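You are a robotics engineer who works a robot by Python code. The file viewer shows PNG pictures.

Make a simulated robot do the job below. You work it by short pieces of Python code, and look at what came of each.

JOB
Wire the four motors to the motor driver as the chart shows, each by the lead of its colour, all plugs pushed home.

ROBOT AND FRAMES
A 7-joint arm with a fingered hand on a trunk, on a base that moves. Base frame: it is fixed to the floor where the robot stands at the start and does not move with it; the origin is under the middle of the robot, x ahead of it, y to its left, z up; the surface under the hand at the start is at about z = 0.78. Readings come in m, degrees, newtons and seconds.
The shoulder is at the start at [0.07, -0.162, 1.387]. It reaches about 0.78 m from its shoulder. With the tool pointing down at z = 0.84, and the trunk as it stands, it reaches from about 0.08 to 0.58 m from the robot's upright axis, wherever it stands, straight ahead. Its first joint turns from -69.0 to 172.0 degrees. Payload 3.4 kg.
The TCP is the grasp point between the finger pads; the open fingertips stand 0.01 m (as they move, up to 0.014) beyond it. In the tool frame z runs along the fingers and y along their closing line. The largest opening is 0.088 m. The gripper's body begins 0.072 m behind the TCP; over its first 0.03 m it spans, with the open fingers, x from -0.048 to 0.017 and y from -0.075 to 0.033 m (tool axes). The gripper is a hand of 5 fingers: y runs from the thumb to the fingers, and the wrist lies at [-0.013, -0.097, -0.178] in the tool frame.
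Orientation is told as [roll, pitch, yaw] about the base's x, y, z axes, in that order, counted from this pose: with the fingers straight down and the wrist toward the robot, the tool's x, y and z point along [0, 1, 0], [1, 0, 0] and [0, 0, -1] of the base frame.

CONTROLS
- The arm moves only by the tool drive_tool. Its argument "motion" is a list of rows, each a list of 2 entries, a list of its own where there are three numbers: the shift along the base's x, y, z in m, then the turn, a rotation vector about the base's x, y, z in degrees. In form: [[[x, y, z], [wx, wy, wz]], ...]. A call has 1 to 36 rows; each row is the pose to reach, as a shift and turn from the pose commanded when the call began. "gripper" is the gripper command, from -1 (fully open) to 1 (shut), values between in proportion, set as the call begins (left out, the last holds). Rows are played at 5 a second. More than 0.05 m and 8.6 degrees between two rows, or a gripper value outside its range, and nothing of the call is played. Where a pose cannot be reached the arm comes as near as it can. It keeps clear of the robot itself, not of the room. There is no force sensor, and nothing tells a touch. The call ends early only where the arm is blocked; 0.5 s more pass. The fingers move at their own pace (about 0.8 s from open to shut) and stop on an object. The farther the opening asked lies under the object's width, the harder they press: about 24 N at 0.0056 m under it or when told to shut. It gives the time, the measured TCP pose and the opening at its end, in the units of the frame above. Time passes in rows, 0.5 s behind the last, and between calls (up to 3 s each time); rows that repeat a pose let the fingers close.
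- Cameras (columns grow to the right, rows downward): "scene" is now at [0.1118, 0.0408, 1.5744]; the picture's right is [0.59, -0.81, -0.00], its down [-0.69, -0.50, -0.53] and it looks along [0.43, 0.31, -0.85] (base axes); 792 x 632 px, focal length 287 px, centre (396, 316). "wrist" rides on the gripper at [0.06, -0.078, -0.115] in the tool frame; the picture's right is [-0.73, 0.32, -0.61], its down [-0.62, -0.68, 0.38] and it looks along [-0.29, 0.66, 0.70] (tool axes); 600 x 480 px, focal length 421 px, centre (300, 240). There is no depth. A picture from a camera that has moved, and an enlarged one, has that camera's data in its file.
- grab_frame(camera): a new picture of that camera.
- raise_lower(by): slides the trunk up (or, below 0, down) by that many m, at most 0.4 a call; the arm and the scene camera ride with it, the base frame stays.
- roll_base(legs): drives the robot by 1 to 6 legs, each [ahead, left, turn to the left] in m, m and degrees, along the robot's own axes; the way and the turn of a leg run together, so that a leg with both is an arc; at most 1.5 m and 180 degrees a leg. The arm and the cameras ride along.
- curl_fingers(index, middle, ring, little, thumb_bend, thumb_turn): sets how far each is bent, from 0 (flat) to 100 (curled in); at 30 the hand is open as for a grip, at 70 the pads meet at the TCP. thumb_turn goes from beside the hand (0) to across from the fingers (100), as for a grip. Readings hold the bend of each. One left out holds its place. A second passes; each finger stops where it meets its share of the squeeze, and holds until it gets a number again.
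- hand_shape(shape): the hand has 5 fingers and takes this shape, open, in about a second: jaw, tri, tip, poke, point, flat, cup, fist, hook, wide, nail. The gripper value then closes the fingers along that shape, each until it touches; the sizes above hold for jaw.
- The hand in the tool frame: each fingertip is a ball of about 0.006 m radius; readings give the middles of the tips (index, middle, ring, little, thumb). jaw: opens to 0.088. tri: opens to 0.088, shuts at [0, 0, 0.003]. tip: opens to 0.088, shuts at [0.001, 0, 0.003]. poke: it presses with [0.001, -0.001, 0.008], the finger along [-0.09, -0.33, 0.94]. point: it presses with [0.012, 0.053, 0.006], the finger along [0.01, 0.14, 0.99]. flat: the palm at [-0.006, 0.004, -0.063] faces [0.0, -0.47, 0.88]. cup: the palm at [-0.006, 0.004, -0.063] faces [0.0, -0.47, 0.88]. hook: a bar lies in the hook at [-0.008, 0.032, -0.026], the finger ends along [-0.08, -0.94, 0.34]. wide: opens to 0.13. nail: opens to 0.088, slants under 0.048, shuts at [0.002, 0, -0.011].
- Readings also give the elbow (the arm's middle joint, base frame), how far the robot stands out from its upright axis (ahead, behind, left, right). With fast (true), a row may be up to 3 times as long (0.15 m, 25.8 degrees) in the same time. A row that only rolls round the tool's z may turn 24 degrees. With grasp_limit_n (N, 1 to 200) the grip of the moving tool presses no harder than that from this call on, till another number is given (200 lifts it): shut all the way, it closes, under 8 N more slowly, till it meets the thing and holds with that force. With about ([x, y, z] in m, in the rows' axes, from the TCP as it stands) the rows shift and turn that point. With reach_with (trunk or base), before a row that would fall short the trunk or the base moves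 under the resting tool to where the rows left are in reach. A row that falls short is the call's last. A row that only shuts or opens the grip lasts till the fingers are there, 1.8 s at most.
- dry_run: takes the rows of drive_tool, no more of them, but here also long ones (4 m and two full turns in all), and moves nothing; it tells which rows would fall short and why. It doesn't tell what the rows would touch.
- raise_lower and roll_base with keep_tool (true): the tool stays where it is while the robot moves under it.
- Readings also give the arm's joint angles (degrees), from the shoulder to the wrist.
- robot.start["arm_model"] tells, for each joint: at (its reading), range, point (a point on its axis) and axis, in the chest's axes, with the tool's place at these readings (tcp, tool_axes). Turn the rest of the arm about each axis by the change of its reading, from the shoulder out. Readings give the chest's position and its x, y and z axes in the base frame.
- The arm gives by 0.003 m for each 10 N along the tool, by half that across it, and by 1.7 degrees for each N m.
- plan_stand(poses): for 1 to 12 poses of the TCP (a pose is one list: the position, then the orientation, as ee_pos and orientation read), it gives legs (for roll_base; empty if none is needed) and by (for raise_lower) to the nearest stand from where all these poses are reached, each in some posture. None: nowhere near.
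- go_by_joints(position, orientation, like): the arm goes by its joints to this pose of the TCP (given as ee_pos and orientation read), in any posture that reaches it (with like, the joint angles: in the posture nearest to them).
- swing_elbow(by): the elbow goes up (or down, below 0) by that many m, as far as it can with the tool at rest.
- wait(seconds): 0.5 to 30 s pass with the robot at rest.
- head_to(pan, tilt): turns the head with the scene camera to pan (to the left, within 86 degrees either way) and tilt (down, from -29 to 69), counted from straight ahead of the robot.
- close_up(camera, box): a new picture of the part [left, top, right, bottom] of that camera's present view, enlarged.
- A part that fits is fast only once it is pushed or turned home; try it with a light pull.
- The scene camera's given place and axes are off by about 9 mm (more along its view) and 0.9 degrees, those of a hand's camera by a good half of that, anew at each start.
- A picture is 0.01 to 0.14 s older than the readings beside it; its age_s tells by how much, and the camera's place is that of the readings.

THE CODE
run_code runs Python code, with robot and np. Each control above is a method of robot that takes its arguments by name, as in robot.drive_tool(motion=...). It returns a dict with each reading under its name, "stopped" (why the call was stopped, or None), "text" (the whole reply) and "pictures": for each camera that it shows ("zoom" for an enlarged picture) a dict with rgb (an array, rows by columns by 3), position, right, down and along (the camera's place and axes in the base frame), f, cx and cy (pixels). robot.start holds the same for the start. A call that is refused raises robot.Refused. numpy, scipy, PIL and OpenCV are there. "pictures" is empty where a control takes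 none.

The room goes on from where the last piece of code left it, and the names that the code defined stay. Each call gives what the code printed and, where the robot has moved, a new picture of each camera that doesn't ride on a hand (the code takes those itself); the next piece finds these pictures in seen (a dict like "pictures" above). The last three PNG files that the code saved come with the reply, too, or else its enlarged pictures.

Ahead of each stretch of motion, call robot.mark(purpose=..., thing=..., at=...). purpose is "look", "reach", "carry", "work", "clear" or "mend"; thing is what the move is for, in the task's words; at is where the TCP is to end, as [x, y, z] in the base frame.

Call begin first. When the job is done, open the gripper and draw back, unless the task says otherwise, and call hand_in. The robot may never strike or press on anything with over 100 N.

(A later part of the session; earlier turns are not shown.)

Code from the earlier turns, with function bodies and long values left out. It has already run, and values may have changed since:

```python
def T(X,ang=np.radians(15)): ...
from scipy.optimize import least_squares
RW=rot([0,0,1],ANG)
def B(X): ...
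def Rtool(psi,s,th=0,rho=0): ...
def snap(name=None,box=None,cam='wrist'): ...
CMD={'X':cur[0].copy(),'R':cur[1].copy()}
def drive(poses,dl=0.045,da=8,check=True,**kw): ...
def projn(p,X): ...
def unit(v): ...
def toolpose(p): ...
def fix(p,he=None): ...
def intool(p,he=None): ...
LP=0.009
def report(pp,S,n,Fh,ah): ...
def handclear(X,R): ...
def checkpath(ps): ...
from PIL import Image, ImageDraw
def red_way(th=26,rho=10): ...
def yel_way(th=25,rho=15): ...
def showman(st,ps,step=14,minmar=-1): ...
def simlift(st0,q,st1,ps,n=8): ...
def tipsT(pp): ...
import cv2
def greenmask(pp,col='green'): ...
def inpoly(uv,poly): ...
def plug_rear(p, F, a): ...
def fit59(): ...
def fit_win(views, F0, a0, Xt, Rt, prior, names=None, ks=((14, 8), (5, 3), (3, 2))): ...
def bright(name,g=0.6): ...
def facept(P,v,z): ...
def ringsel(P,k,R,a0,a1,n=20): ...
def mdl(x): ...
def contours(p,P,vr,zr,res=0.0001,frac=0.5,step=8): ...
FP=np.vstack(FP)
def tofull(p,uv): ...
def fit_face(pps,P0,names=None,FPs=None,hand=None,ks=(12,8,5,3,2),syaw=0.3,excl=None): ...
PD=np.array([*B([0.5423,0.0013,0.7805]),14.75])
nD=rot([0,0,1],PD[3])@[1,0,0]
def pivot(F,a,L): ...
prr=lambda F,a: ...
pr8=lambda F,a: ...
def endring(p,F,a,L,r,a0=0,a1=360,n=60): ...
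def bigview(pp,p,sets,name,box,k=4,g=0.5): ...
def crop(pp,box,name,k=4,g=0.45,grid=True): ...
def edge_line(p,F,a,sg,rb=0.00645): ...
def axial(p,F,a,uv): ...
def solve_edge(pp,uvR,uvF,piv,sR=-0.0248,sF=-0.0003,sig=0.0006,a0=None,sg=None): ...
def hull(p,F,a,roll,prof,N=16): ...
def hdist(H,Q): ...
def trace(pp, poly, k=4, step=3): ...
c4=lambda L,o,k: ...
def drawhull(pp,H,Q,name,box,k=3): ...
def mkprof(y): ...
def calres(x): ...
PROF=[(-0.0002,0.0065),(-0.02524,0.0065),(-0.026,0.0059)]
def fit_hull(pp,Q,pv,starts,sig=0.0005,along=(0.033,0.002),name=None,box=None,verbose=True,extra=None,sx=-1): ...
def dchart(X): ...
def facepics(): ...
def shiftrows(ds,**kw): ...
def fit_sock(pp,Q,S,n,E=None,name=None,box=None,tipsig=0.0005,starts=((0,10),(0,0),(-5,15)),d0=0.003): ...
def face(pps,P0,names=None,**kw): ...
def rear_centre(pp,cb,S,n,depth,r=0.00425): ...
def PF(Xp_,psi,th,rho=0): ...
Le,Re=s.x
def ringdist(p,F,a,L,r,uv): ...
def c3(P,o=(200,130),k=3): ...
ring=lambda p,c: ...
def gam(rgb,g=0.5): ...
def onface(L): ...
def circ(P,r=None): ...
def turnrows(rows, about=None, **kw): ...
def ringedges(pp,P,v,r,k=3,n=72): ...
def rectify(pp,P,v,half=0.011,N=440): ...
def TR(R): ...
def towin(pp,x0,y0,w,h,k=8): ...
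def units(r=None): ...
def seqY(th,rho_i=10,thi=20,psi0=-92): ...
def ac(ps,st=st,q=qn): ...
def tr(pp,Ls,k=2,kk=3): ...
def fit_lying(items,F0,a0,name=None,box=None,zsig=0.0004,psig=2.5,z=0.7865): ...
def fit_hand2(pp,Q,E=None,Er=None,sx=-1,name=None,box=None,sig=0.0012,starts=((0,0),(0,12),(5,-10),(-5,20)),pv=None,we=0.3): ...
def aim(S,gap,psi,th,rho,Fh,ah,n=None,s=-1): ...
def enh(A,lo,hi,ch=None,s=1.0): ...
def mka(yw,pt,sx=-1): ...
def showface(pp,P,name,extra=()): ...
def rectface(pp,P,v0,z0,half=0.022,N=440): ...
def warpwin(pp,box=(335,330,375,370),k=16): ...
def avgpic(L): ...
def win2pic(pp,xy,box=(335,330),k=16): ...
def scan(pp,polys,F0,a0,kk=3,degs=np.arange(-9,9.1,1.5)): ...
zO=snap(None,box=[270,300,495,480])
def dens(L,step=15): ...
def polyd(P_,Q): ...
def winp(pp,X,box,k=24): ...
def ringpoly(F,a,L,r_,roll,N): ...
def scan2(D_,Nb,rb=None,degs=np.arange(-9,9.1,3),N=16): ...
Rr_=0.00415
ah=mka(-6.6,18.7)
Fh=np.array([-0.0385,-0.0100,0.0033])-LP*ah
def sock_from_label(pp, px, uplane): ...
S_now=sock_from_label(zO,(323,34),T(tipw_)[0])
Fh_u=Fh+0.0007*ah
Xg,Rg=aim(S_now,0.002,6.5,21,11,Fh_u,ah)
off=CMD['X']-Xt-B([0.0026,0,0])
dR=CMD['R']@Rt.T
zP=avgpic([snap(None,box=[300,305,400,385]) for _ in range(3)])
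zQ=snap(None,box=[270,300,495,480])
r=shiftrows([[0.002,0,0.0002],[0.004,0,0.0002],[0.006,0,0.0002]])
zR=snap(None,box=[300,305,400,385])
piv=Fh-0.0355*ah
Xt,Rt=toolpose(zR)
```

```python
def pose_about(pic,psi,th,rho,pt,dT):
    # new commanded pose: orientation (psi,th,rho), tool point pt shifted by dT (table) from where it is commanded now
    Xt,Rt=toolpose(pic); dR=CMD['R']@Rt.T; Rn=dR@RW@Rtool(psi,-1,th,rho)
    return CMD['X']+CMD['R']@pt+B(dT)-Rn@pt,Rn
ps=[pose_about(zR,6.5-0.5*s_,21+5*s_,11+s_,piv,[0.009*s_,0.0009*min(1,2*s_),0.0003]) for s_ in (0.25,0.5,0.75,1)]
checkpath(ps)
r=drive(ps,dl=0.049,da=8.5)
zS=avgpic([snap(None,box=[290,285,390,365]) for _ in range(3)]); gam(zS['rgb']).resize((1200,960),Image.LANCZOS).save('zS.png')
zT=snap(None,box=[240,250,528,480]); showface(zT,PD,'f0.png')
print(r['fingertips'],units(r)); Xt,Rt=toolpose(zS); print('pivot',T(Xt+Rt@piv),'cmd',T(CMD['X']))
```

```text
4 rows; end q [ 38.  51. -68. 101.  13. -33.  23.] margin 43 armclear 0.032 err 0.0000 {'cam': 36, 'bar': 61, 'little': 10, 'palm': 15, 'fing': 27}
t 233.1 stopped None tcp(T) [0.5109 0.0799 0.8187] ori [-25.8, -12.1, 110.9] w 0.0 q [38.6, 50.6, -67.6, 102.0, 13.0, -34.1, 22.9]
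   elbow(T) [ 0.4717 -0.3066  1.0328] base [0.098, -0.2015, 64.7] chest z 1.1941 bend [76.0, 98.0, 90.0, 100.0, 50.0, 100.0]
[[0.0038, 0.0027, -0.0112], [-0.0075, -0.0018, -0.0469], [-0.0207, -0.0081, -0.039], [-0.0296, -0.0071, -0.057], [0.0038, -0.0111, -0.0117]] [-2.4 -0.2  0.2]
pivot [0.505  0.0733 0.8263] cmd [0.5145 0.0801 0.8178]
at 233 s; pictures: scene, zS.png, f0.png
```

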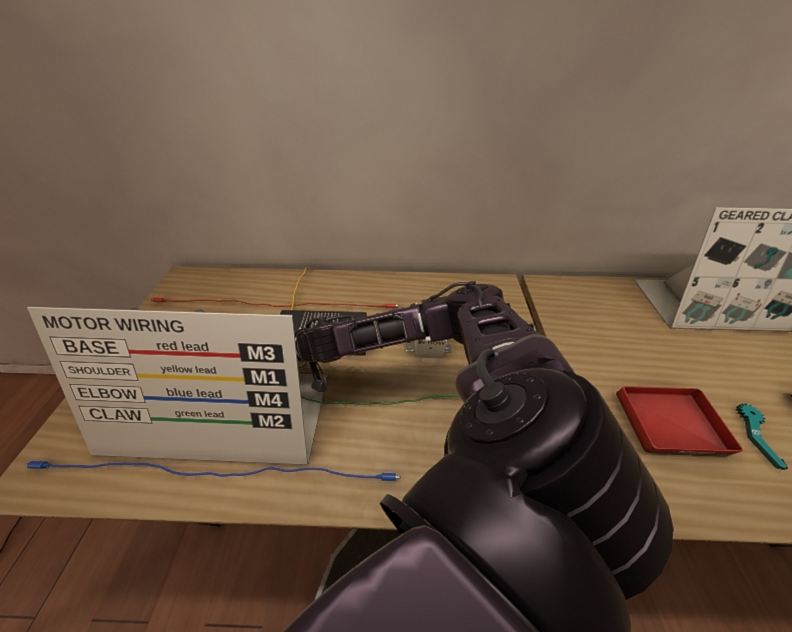

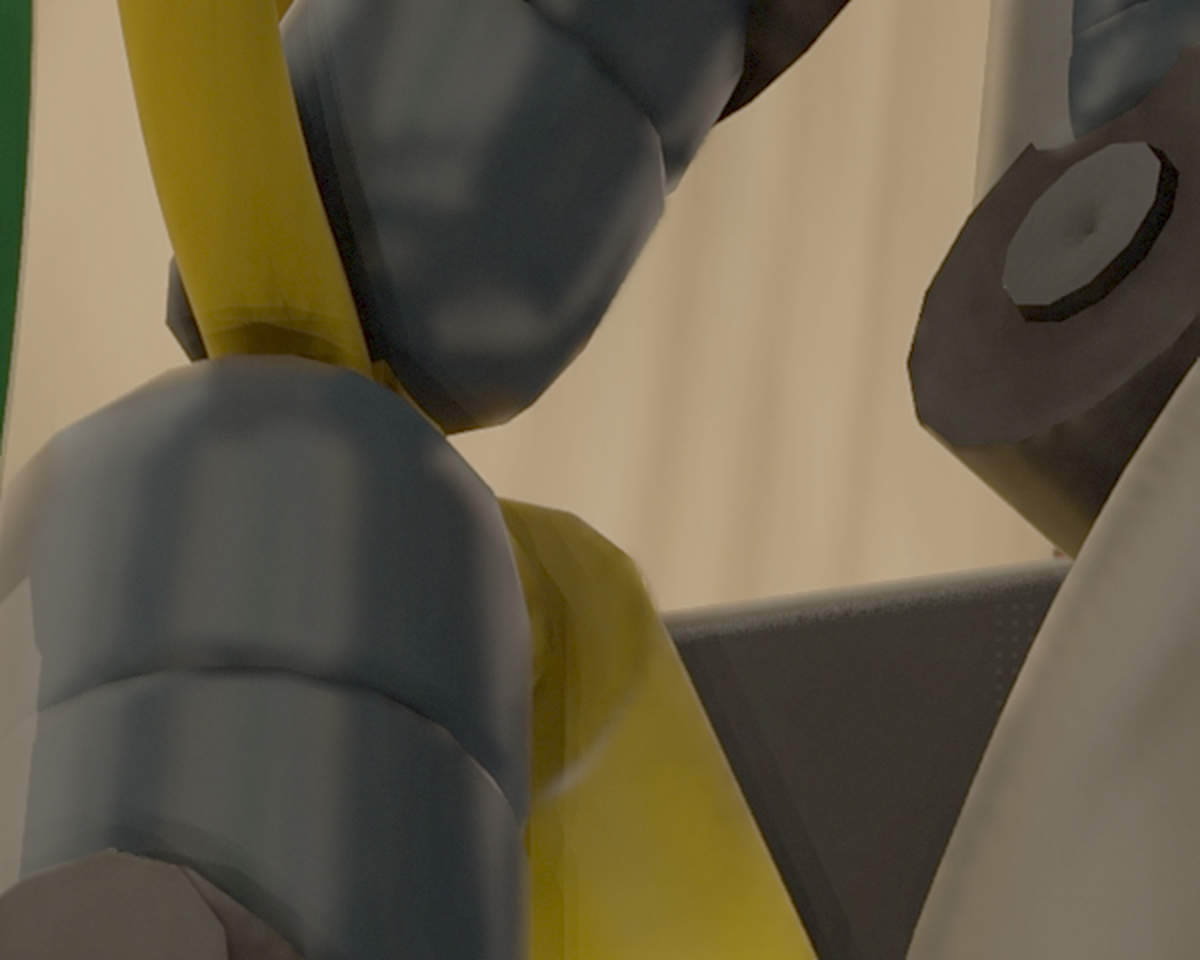

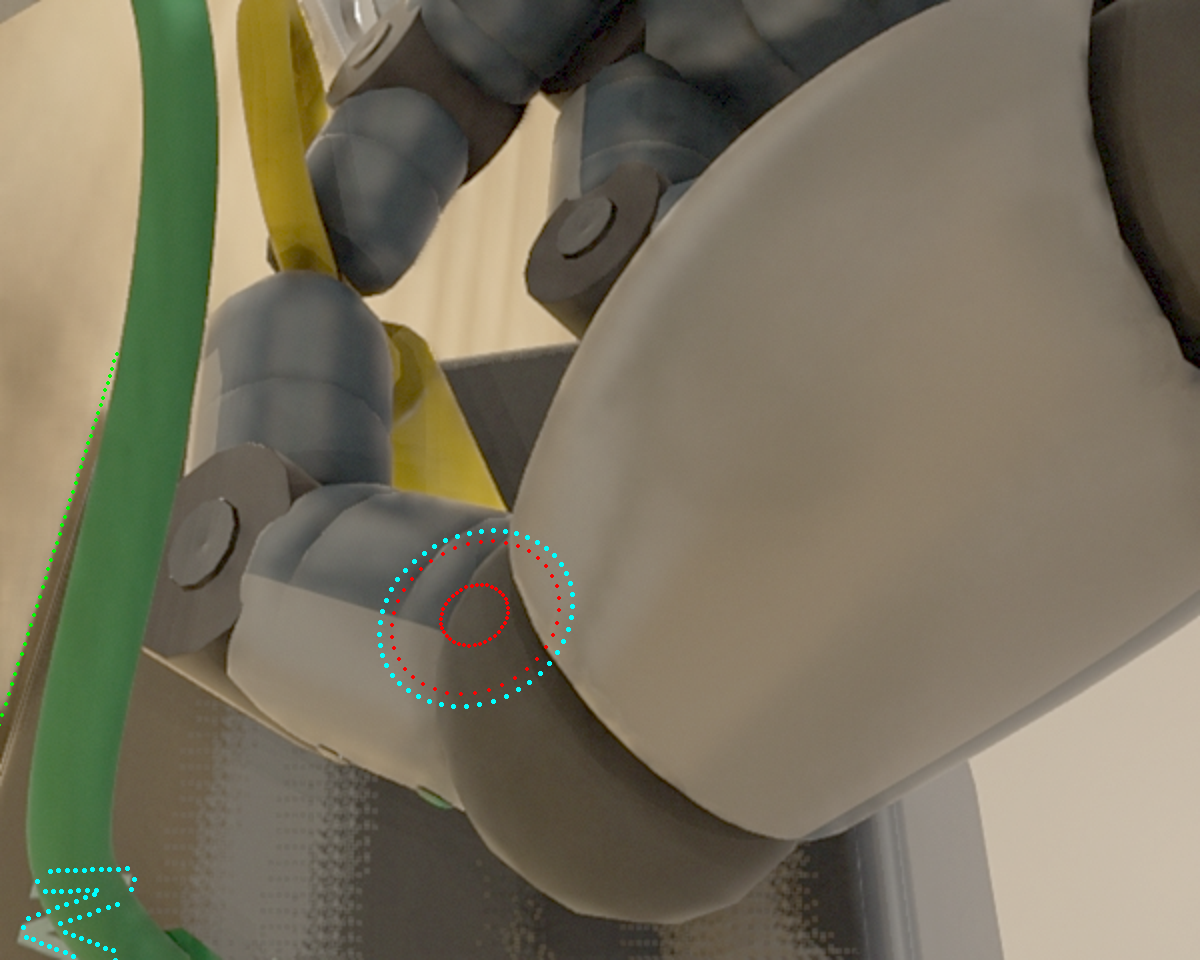

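```python
def fit_rear(pp,outer,box,k,S,n=None,d0=0.006,root=None,sig=0.0004,verbose=True,tilt_sig=3):
    # plug with its pin in socket S: depth and tilt from hand-picked outline points (window coordinates)
    n=nD if n is None else n; l_=np.cross([0,0,1],n); z_=np.array([0,0,1.]); Xt,Rt=toolpose(pp); box=np.array(box); out=dens(outer); res_=[]
    def mk(x):
        a=unit(n+x[3]*l_+x[4]*z_); F=S+x[0]*n+x[1]*l_+x[2]*z_-LP*a; return F,a
    def res(x):
        F,a=mk(x); Ft,at=Rt.T@(F-Xt),Rt.T@a
        uv=winp(pp,np.vstack([ringpoly(Ft,at,-s_,r_,x[5],16) for s_,r_ in PROF]),box,k); H=uv[cv2.convexHull(uv.astype(np.float32),returnPoints=False)[:,0]]
        o=[polyd(H,out)*12/k,x[1:3]/sig,np.degrees(x[3:5])/tilt_sig]
        if root is not None: o.append(polyd(winp(pp,ringpoly(Ft,at,0.026,Rr_,0,48),box,k),dens(root))*4/k)
        return np.concatenate(o)
    for r1 in np.radians([0,5.6,11.2,16.9]):
        s=least_squares(res,[d0,0,0,0,0,r1],x_scale=[1e-3]*3+[0.02,0.02,0.05]); res_.append((s.cost,s.x))
    res_.sort(key=lambda o:o[0])
    for c_,x in res_[:2]: print('cost %.1f'%c_,'depth/left/up',(x[:3]*1e3).round(1),'yaw/pitch',np.degrees(x[3:5]).round(1))
    F,a=mk(res_[0][1]); print('in hand',(Rt.T@(F-Xt)).round(4),(Rt.T@a).round(3)); return F,a
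F_,a_=fit_rear(zS,[(503,499),(572,513),(632,555),(660,615),(818,958)],(290,285),12,S_now)
print('ref parked'); F_,a_=fit_rear(zR,[(450,323),(465,321),(540,334),(598,377),(820,775)],(300,305),12,S_now,d0=0.003)
```

```text
cost 2.0 depth/left/up [ 4.7 -0.3 -0.6] yaw/pitch [ 2.8 -1.5]
cost 2.0 depth/left/up [ 4.7 -0.3 -0.6] yaw/pitch [ 2.7 -1.5]
in hand [-0.025  -0.0089  0.0025] [-0.893 -0.062  0.446]
ref parked
cost 6.9 depth/left/up [ 1.9 -0.2 -0.6] yaw/pitch [ 2.3 -1. ]
cost 6.9 depth/left/up [ 1.9 -0.2 -0.6] yaw/pitch [ 2.3 -1. ]
in hand [-0.0298 -0.0086  0.0013] [-0.929 -0.081  0.361]
at 233 s; pictures: none, as the robot has not moved
```

```python
r=shiftrows([[0.002,0.0004,-0.0003],[0.004,0.0008,-0.0005],[0.006,0.0008,-0.0005]])
zU=avgpic([snap(None,box=[290,285,390,365]) for _ in range(3)]); gam(zU['rgb']).resize((1200,960),Image.LANCZOS).save('zU.png')
zV=snap(None,box=[240,250,528,480]); showface(zV,PD,'f0.png')
print(r['fingertips'],units(r)); Xt,Rt=toolpose(zU); print('pivot',T(Xt+Rt@piv),'cmd',T(CMD['X']),handclear(T(Xt),RW.T@Rt))
```

```text
t 234.4 stopped None tcp(T) [0.5163 0.0808 0.8192] ori [-25.7, -12.1, 110.9] w 0.0 q [39.1, 50.6, -67.9, 100.8, 13.9, -33.1, 22.3]
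   elbow(T) [ 0.4715 -0.3065  1.0321] base [0.0981, -0.2015, 64.7] chest z 1.1941 bend [76.0, 98.0, 90.0, 100.0, 50.0, 100.0]
[[0.0042, 0.0025, -0.0093], [-0.0075, -0.0018, -0.0469], [-0.0211, -0.0087, -0.0374], [-0.0296, -0.0071, -0.057], [0.0056, -0.0111, -0.0124]] [-2.  -0.2  0.2]
pivot [0.51   0.0748 0.8261] cmd [0.5205 0.0809 0.8173] {'cam': 41, 'bar': 66, 'little': 8, 'palm': 22, 'fing': 24}
at 235 s; pictures: scene, zU.png, f0.png
```

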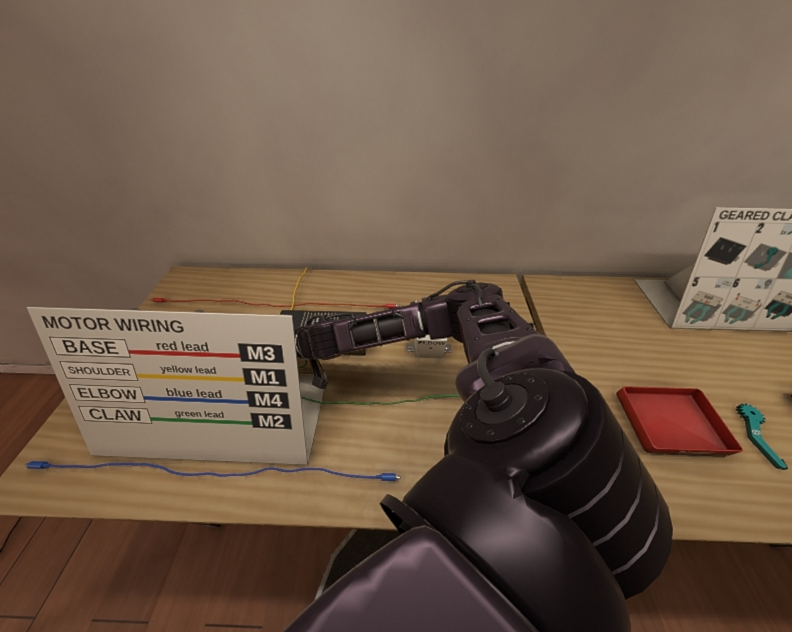

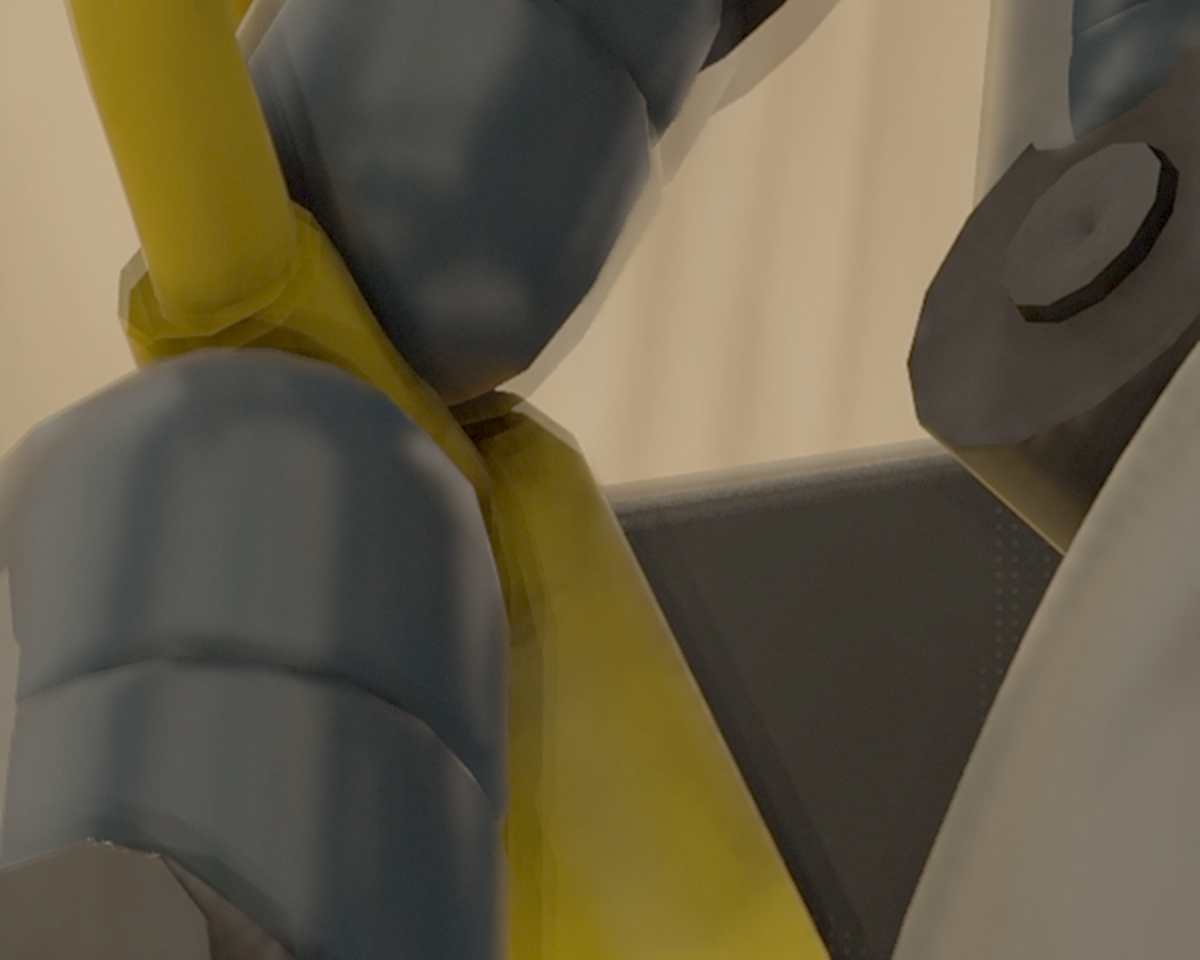

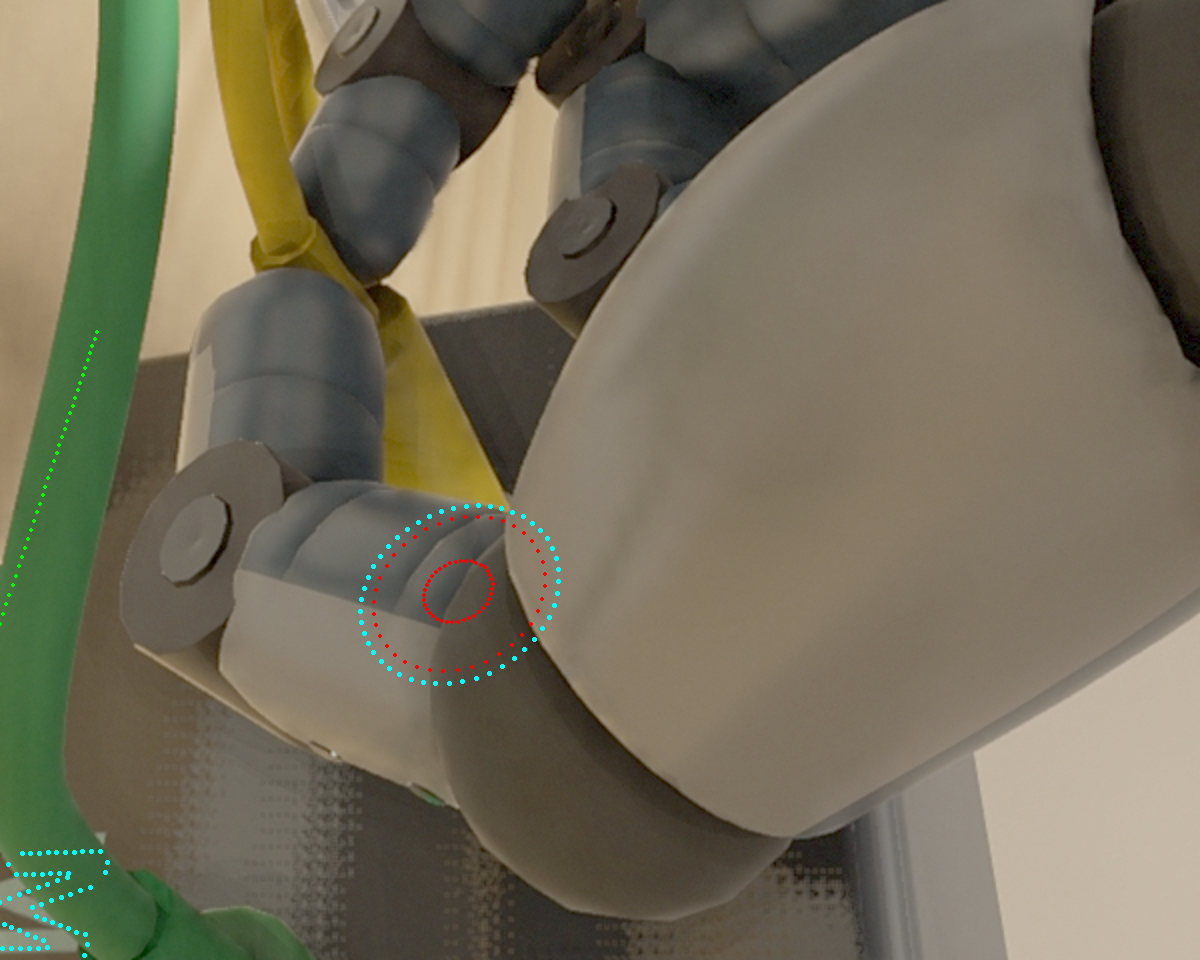

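```python
zU=avgpic([snap(None,box=[290,285,390,365]) for _ in range(3)]); gam(zU['rgb']).resize((1200,960),Image.LANCZOS).save('zU.png'); print(units())
```

```text
[-2.  -0.2  0.2]
at 235 s; pictures: zU.png
```

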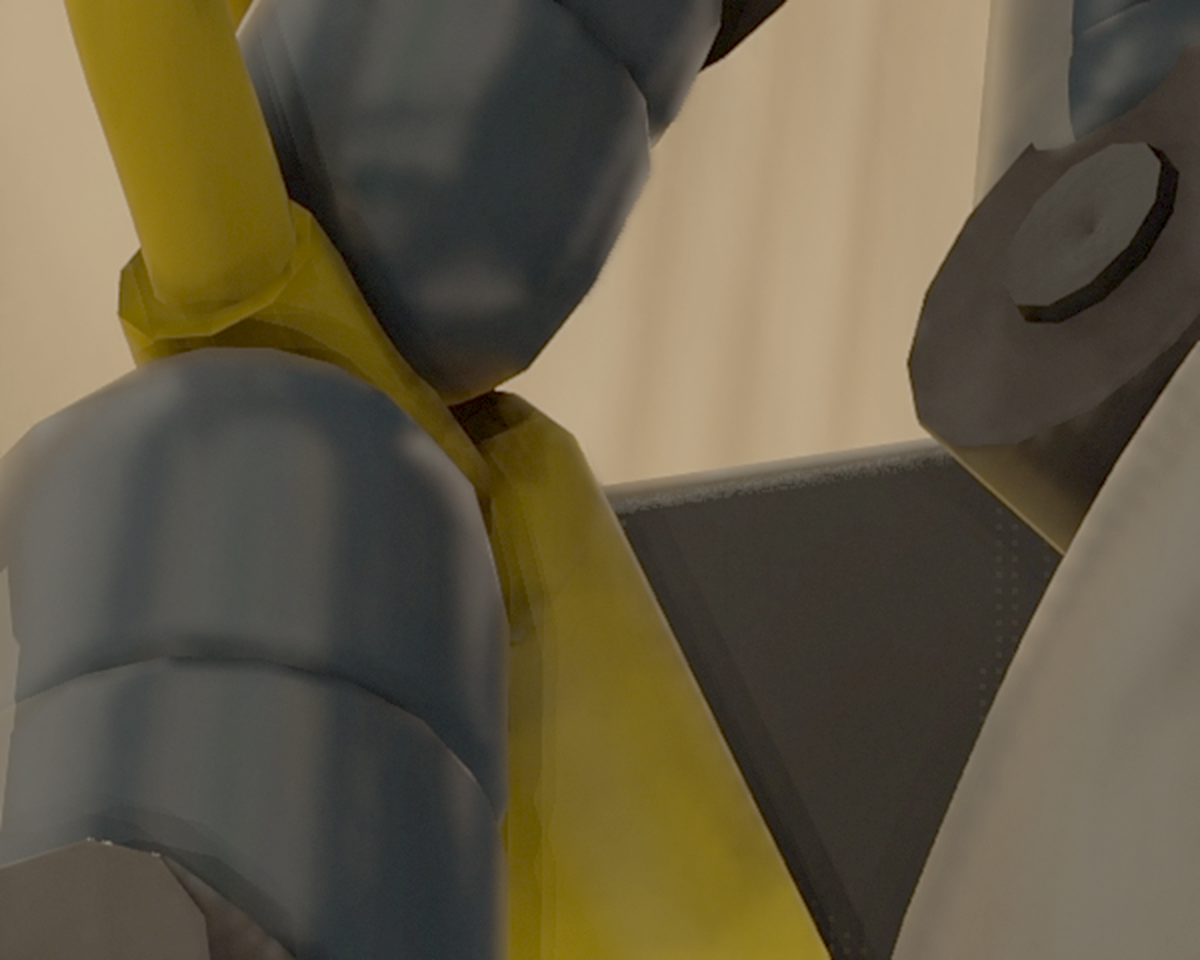

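```python
def fit_rear(pp,outer,box,k,S,n=None,d0=0.006,end=None,sig=0.0004,tilt_sig=3,name=None):
    n=nD if n is None else n; l_=np.cross([0,0,1],n); z_=np.array([0,0,1.]); Xt,Rt=toolpose(pp); box=np.array(box); out=np.vstack([dens(o_) for o_ in (outer if isinstance(outer[0],list) else [outer])]); res_=[]
    def mk(x):
        a=unit(n+x[3]*l_+x[4]*z_); F=S+x[0]*n+x[1]*l_+x[2]*z_-LP*a; return F,a
    def res(x):
        F,a=mk(x); Ft,at=Rt.T@(F-Xt),Rt.T@a
        uv=winp(pp,np.vstack([ringpoly(Ft,at,-s_,r_,x[5],16) for s_,r_ in PROF]),box,k); H=uv[cv2.convexHull(uv.astype(np.float32),returnPoints=False)[:,0]]
        o=[polyd(H,out)*12/k,x[1:3]/sig,np.degrees(x[3:5])/tilt_sig]
        if end is not None: o.append(polyd(winp(pp,ringpoly(Ft,at,Le,Re,0,48),box,k),np.array(end,float))*3/k)
        return np.concatenate(o)
    for r1 in np.radians([0,5.6,11.2,16.9]):
        s=least_squares(res,[d0,0,0,0,0,r1],x_scale=[1e-3]*3+[0.02,0.02,0.05]); res_.append((s.cost,s.x))
    res_.sort(key=lambda o:o[0])
    for c_,x in res_[:1]: print('cost %.1f'%c_,'depth/left/up',(x[:3]*1e3).round(1),'yaw/pitch',np.degrees(x[3:5]).round(1))
    F,a=mk(res_[0][1]); Ft,at=Rt.T@(F-Xt),Rt.T@a; print('in hand',Ft.round(4),at.round(3),'tips rel. rear (along,left,up)',[(1e3*np.array([d@n,d@l_,d[2]])).round(1) for d in [Xt+Rt@pp['tips'][i]-(F-0.026*a) for i in (0,4)]])
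    if name:
        p=intool(pp); drawhull(pp,hull(p,Ft,at,res_[0][1][5],PROF),projn(p,endring(p,Ft,at,Le,Re)[0]),name,[0,0,600,480],k=2)
    return F,a
F_,a_=fit_rear(zU,[(497,391),(516,394),(577,437),(606,492),(828,955)],(290,285),12,S_now,end=[(121,275),(120,320),(160,338),(210,333),(270,305),(311,215),(295,203)],name='fU.png')
F_,a_=fit_rear(zU,[(497,391),(516,394),(577,437),(606,492),(828,955)],(290,285),12,S_now)
```

```text
cost 6.7 depth/left/up [5.5 0.1 0. ] yaw/pitch [ 0.9 -0. ]
in hand [-0.0213 -0.0091 -0.0002] [-0.905 -0.088  0.415] tips rel. rear (along,left,up) [array([-2.1,  9.4, -0.4]), array([-3.2, -4.6, -1.1])]
cost 2.3 depth/left/up [3.8 0.  0.1] yaw/pitch [ 4.1 -1.4]
in hand [-0.0199 -0.0094 -0.0012] [-0.893 -0.04   0.448] tips rel. rear (along,left,up) [array([-0.4, 11.4, -1.2]), array([-1.6, -2.5, -1.9])]
at 235 s; pictures: fU.png
```

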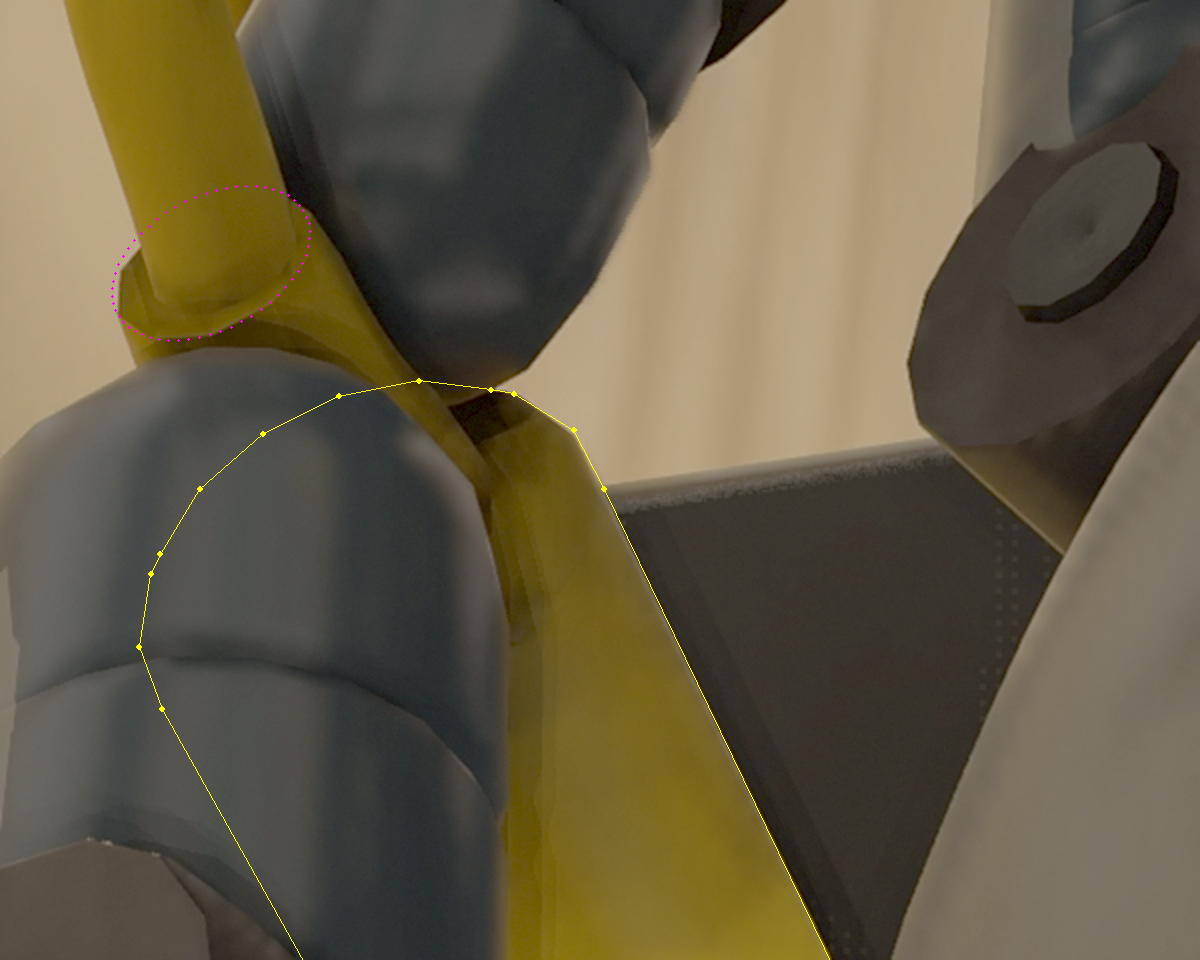

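```python
r=shiftrows([[0.002,-0.0005,0],[0.004,-0.0008,0],[0.006,-0.0008,0]])
print(r['fingertips'],units(r)); snap(None)
zW=avgpic([snap(None,box=[280,270,380,350]) for _ in range(3)]); gam(zW['rgb']).resize((1200,960),Image.LANCZOS).save('zW.png')
zX=snap(None,box=[240,250,528,480]); showface(zX,PD,'f0.png')
Xt,Rt=toolpose(zW); print('pivot',T(Xt+Rt@piv),'cmd',T(CMD['X']),handclear(T(Xt),RW.T@Rt),units())
```

```text
t 235.5 stopped None tcp(T) [0.52   0.0808 0.8182] ori [-25.7, -12.1, 111.0] w 0.0 q [39.7, 50.8, -68.2, 99.9, 14.8, -32.1, 21.8]
   elbow(T) [ 0.478  -0.3059  1.0384] base [0.0981, -0.2015, 64.7] chest z 1.1947 bend [76.0, 98.0, 89.0, 100.0, 50.0, 100.0]
[[0.0055, 0.0042, -0.011], [-0.0075, -0.0018, -0.0469], [-0.0201, -0.0095, -0.0355], [-0.0296, -0.0071, -0.057], [0.0056, -0.0111, -0.0124]] [-3.6 -0.3  0.3]
pivot [0.5138 0.0744 0.8261] cmd [0.5265 0.0801 0.8173] {'cam': 45, 'bar': 70, 'little': 5, 'palm': 25, 'fing': 21} [-3.6 -0.3  0.3]
at 236 s; pictures: scene, zW.png, f0.png
```

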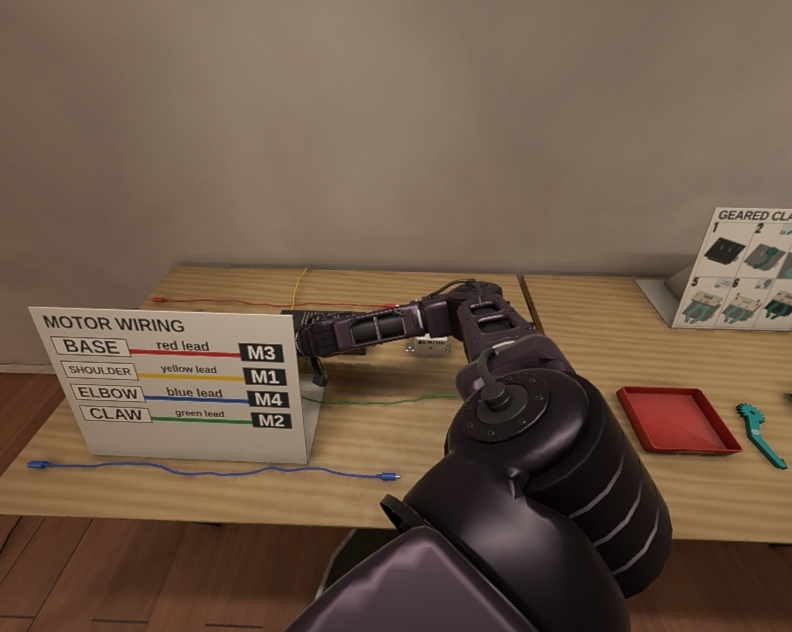

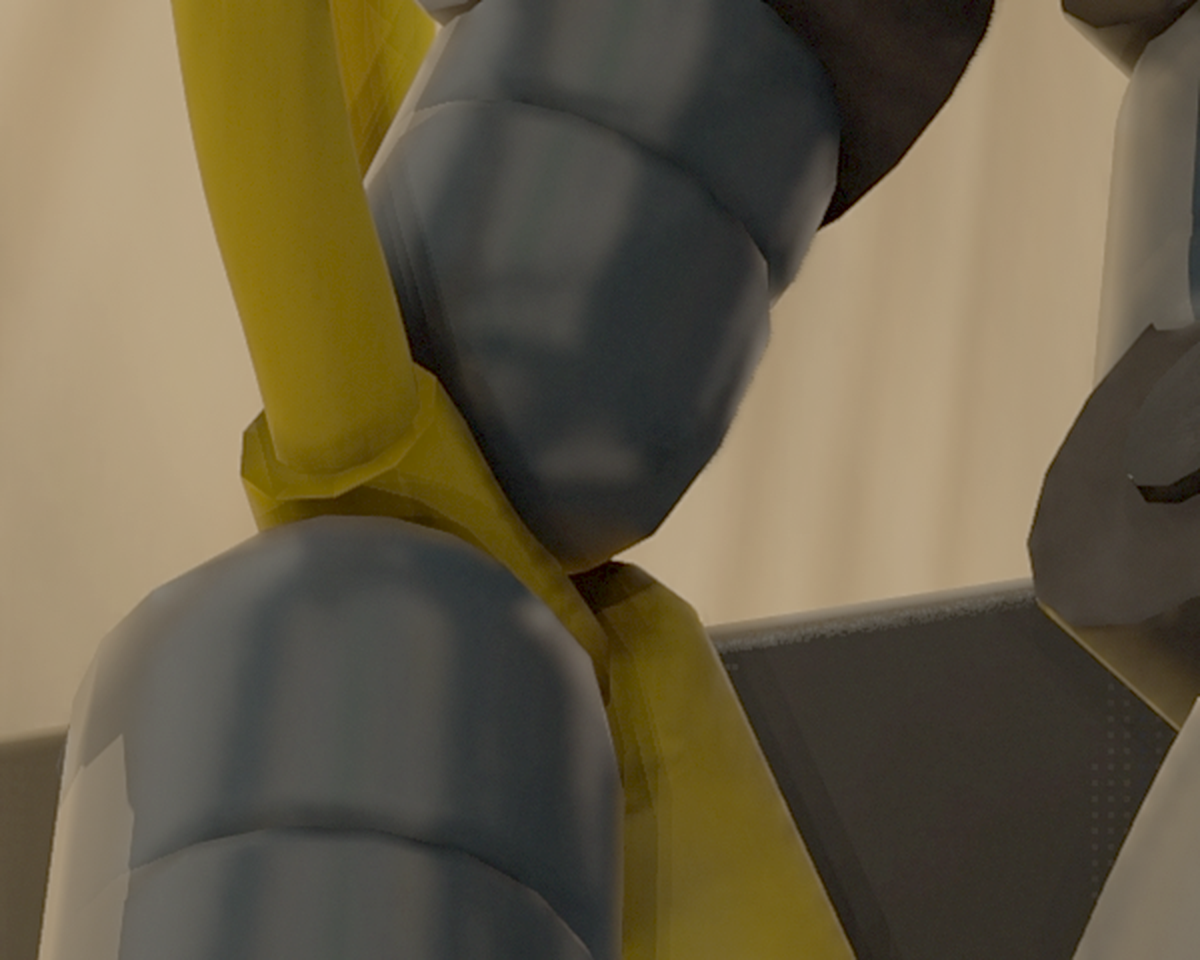

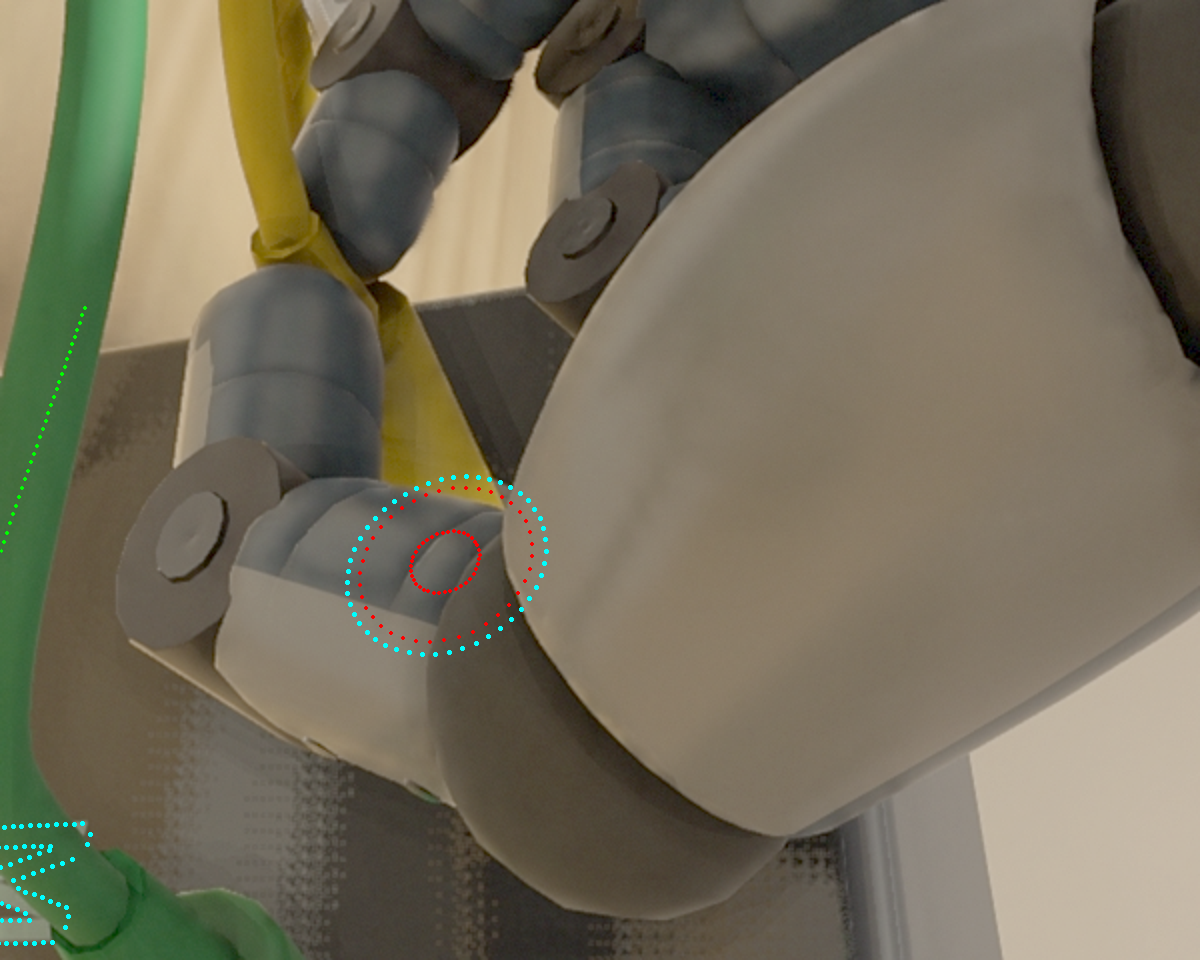

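```python
F_,a_=fit_rear(zW,[(612,561),(634,564),(695,607),(712,640),(853,955)],(280,270),12,S_now,end=[(243,432),(241,478),(278,499),(335,496),(395,465),(436,377),(418,364)])
zY=snap(None,box=[220,400,320,480]); gam(zY['rgb']).resize((1200,960),Image.LANCZOS).save('zY.png')
w_=snap(None); gam(w_['rgb']).resize((1200,960),Image.LANCZOS).save('wY.png')
```

```text
cost 5.3 depth/left/up [ 8.7 -0.2 -0.7] yaw/pitch [ 0.6 -1.2]
in hand [-0.0208 -0.0092  0.0001] [-0.897 -0.099  0.43 ] tips rel. rear (along,left,up) [array([-3.8, 10.5,  1. ]), array([-2.8, -4.7, -1.1])]
at 236 s; pictures: zY.png, wY.png
```

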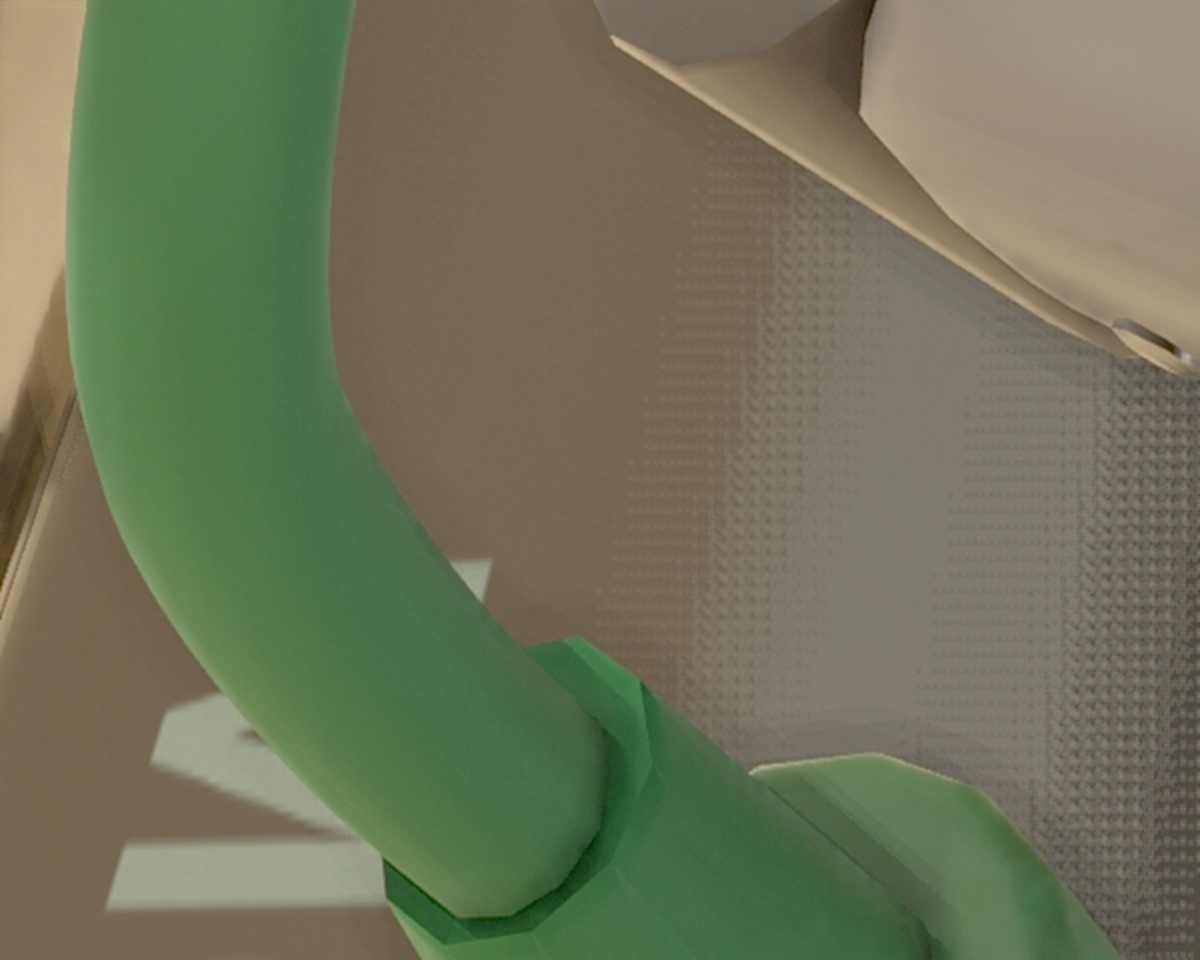

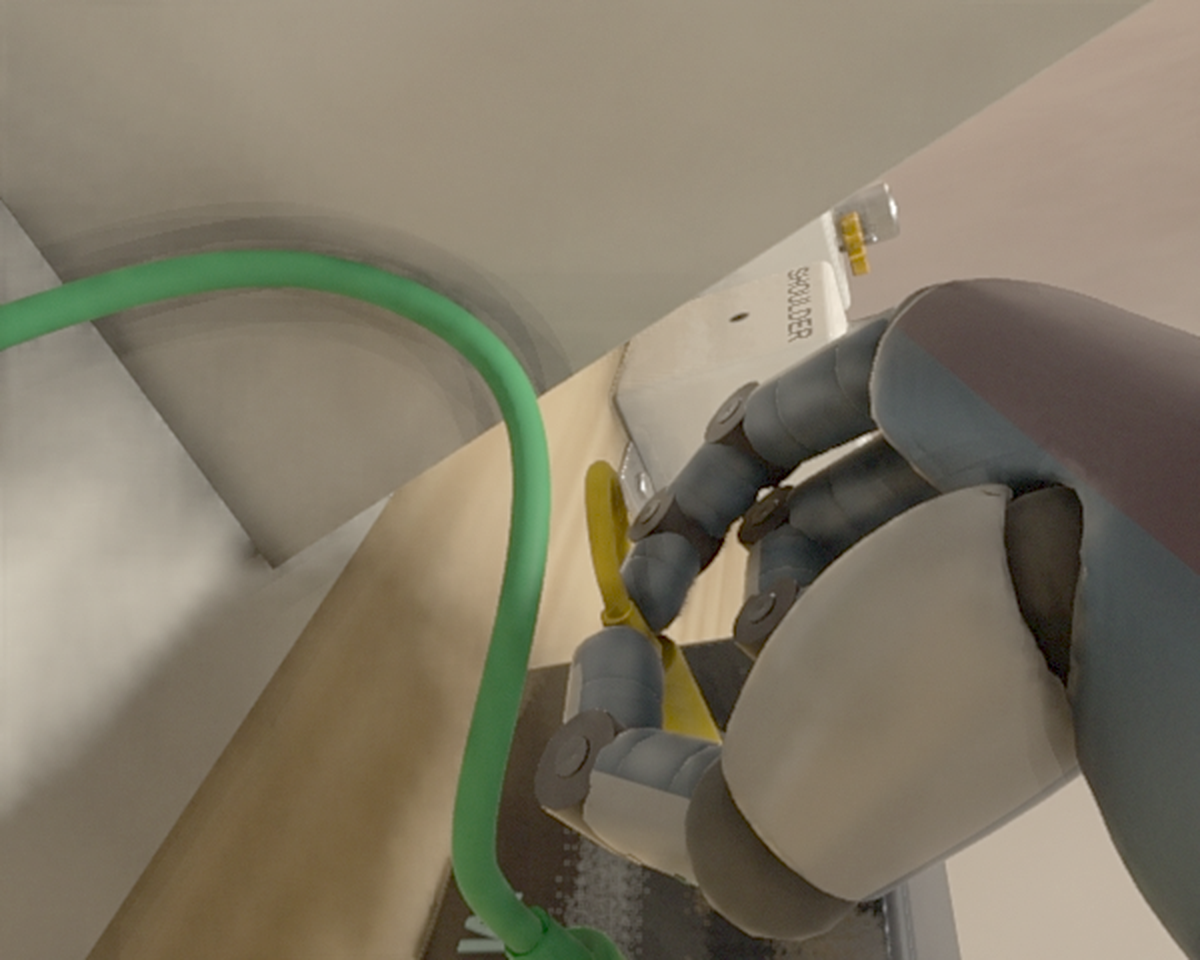

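```python
def winw(pp,X,box,k): 
    return (tofull(pp,projn(fix(pp),X)+0.5)-np.array(box))*k
Gend=np.array([(530,646),(580,637),(640,680),(651,760),(612,862),(535,930),(443,945),(386,892),(385,860)],float)
Grim=dens([(752,772),(878,753),(985,793),(1115,953)])
Mx=FP[(FP[:,0]>0.02)&(FP[:,1]<0.02)]
print('M extents v',Mx[:,0].max(),'z',Mx[:,1].min(),Mx[:,1].max())
Mpts=np.array([(492,560),(455,561),(125,843),(107,910),(250,908),(250,842),(150,762),(165,712)],float)
l_=np.cross([0,0,1],nD)
def resG(x,full=False):
    d=B(x[:3]); S2=facept(PD,0.024,0.045)+d-x[3]*nD; a=unit(nD+x[4]*l_+x[5]*np.array([0,0,1])); F=S2-0.0004*nD
    e1=polyd(winw(zY,ringpoly(F,a,Le,x[7],0,48),(220,400),12),Gend)/5
    uv=winw(zY,np.vstack([ringpoly(F,a,-s_,r_,x[6],16) for s_,r_ in PROF]),(220,400),12); H=uv[cv2.convexHull(uv.astype(np.float32),returnPoints=False)[:,0]]
    e2=polyd(H,Grim)/3
    mv=winw(zY,facept(PD,FP[:,0],FP[:,1])+d,(220,400),12); nv=FP[:,2:]
    e3=np.array([np.sort(np.linalg.norm(mv-q_,axis=1))[0] for q_ in Mpts])/10
    return np.r_[e1,e2,e3,(x[3]-0.0006)/0.0004,np.degrees(x[4:6])/1.0,(x[7]-0.0029)/0.0003]
best=None
for r1 in np.radians([0,7.5,15]):
  for du in (0,0.002,0.004):
    s=least_squares(resG,[du,0,0,0.0006,0,0,r1,0.0029],x_scale=[1e-3]*4+[0.02,0.02,0.05,1e-3])
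    if best is None or s.cost<best.cost: best=s
x=best.x; print(best.cost,(x[:4]*1e3).round(1),np.degrees(x[4:6]).round(1),x[7])
S1c=facept(PD,0.072,0.045)+B(x[:3])-x[3]*nD; print(T(S1c),T(S_now))
F_,a_=fit_rear(zW,[(612,561),(634,564),(695,607),(712,640),(853,955)],(280,270),12,S1c,end=[(243,432),(241,478),(278,499),(335,496),(395,465),(436,377),(418,364)])
```

```text
M extents v 0.050757074868679045 z 0.00848919503688812 0.01790408695563674
18.840462018880444 [ 0.4  0.5 -1.3  0.7] [1.1 0.7] 0.0027044824465390824
[0.5422 0.0738 0.8242] [0.5409 0.0732 0.826 ]
cost 6.4 depth/left/up [ 8.2 -0.   0.8] yaw/pitch [ 0.5 -1.2]
in hand [-0.0214 -0.0085  0.001 ] [-0.898 -0.101  0.429] tips rel. rear (along,left,up) [array([-4.6,  9.6,  1.4]), array([-3.7, -5.6, -0.6])]
at 236 s; pictures: none, as the robot has not moved
```

```python
r=shiftrows([[0.0018,0,0],[0.0035,0,0]])
print(r['fingertips'],units(r)); snap(None)
zW2=avgpic([snap(None,box=[280,270,380,350]) for _ in range(3)]); gam(zW2['rgb']).resize((1200,960),Image.LANCZOS).save('zW.png')
zY2=snap(None,box=[220,400,320,480]); gam(zY2['rgb']).resize((1200,960),Image.LANCZOS).save('zY.png')
print(units())
```

```text
t 236.5 stopped None tcp(T) [0.5208 0.08   0.8188] ori [-25.5, -12.1, 111.1] w 0.0001 q [39.8, 51.0, -68.4, 99.7, 15.2, -31.6, 21.6]
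   elbow(T) [ 0.4737 -0.3042  1.0321] base [0.098, -0.2015, 64.7] chest z 1.1938 bend [76.0, 98.0, 88.0, 100.0, 50.0, 100.0]
[[0.0054, 0.0041, -0.0117], [-0.0075, -0.0018, -0.0469], [-0.0209, -0.0108, -0.0337], [-0.0296, -0.0071, -0.057], [0.0055, -0.0113, -0.013]] [-4.7  0.   0.3]
[-4.7  0.   0.3]
at 237 s; pictures: scene, zW.png, zY.png
```

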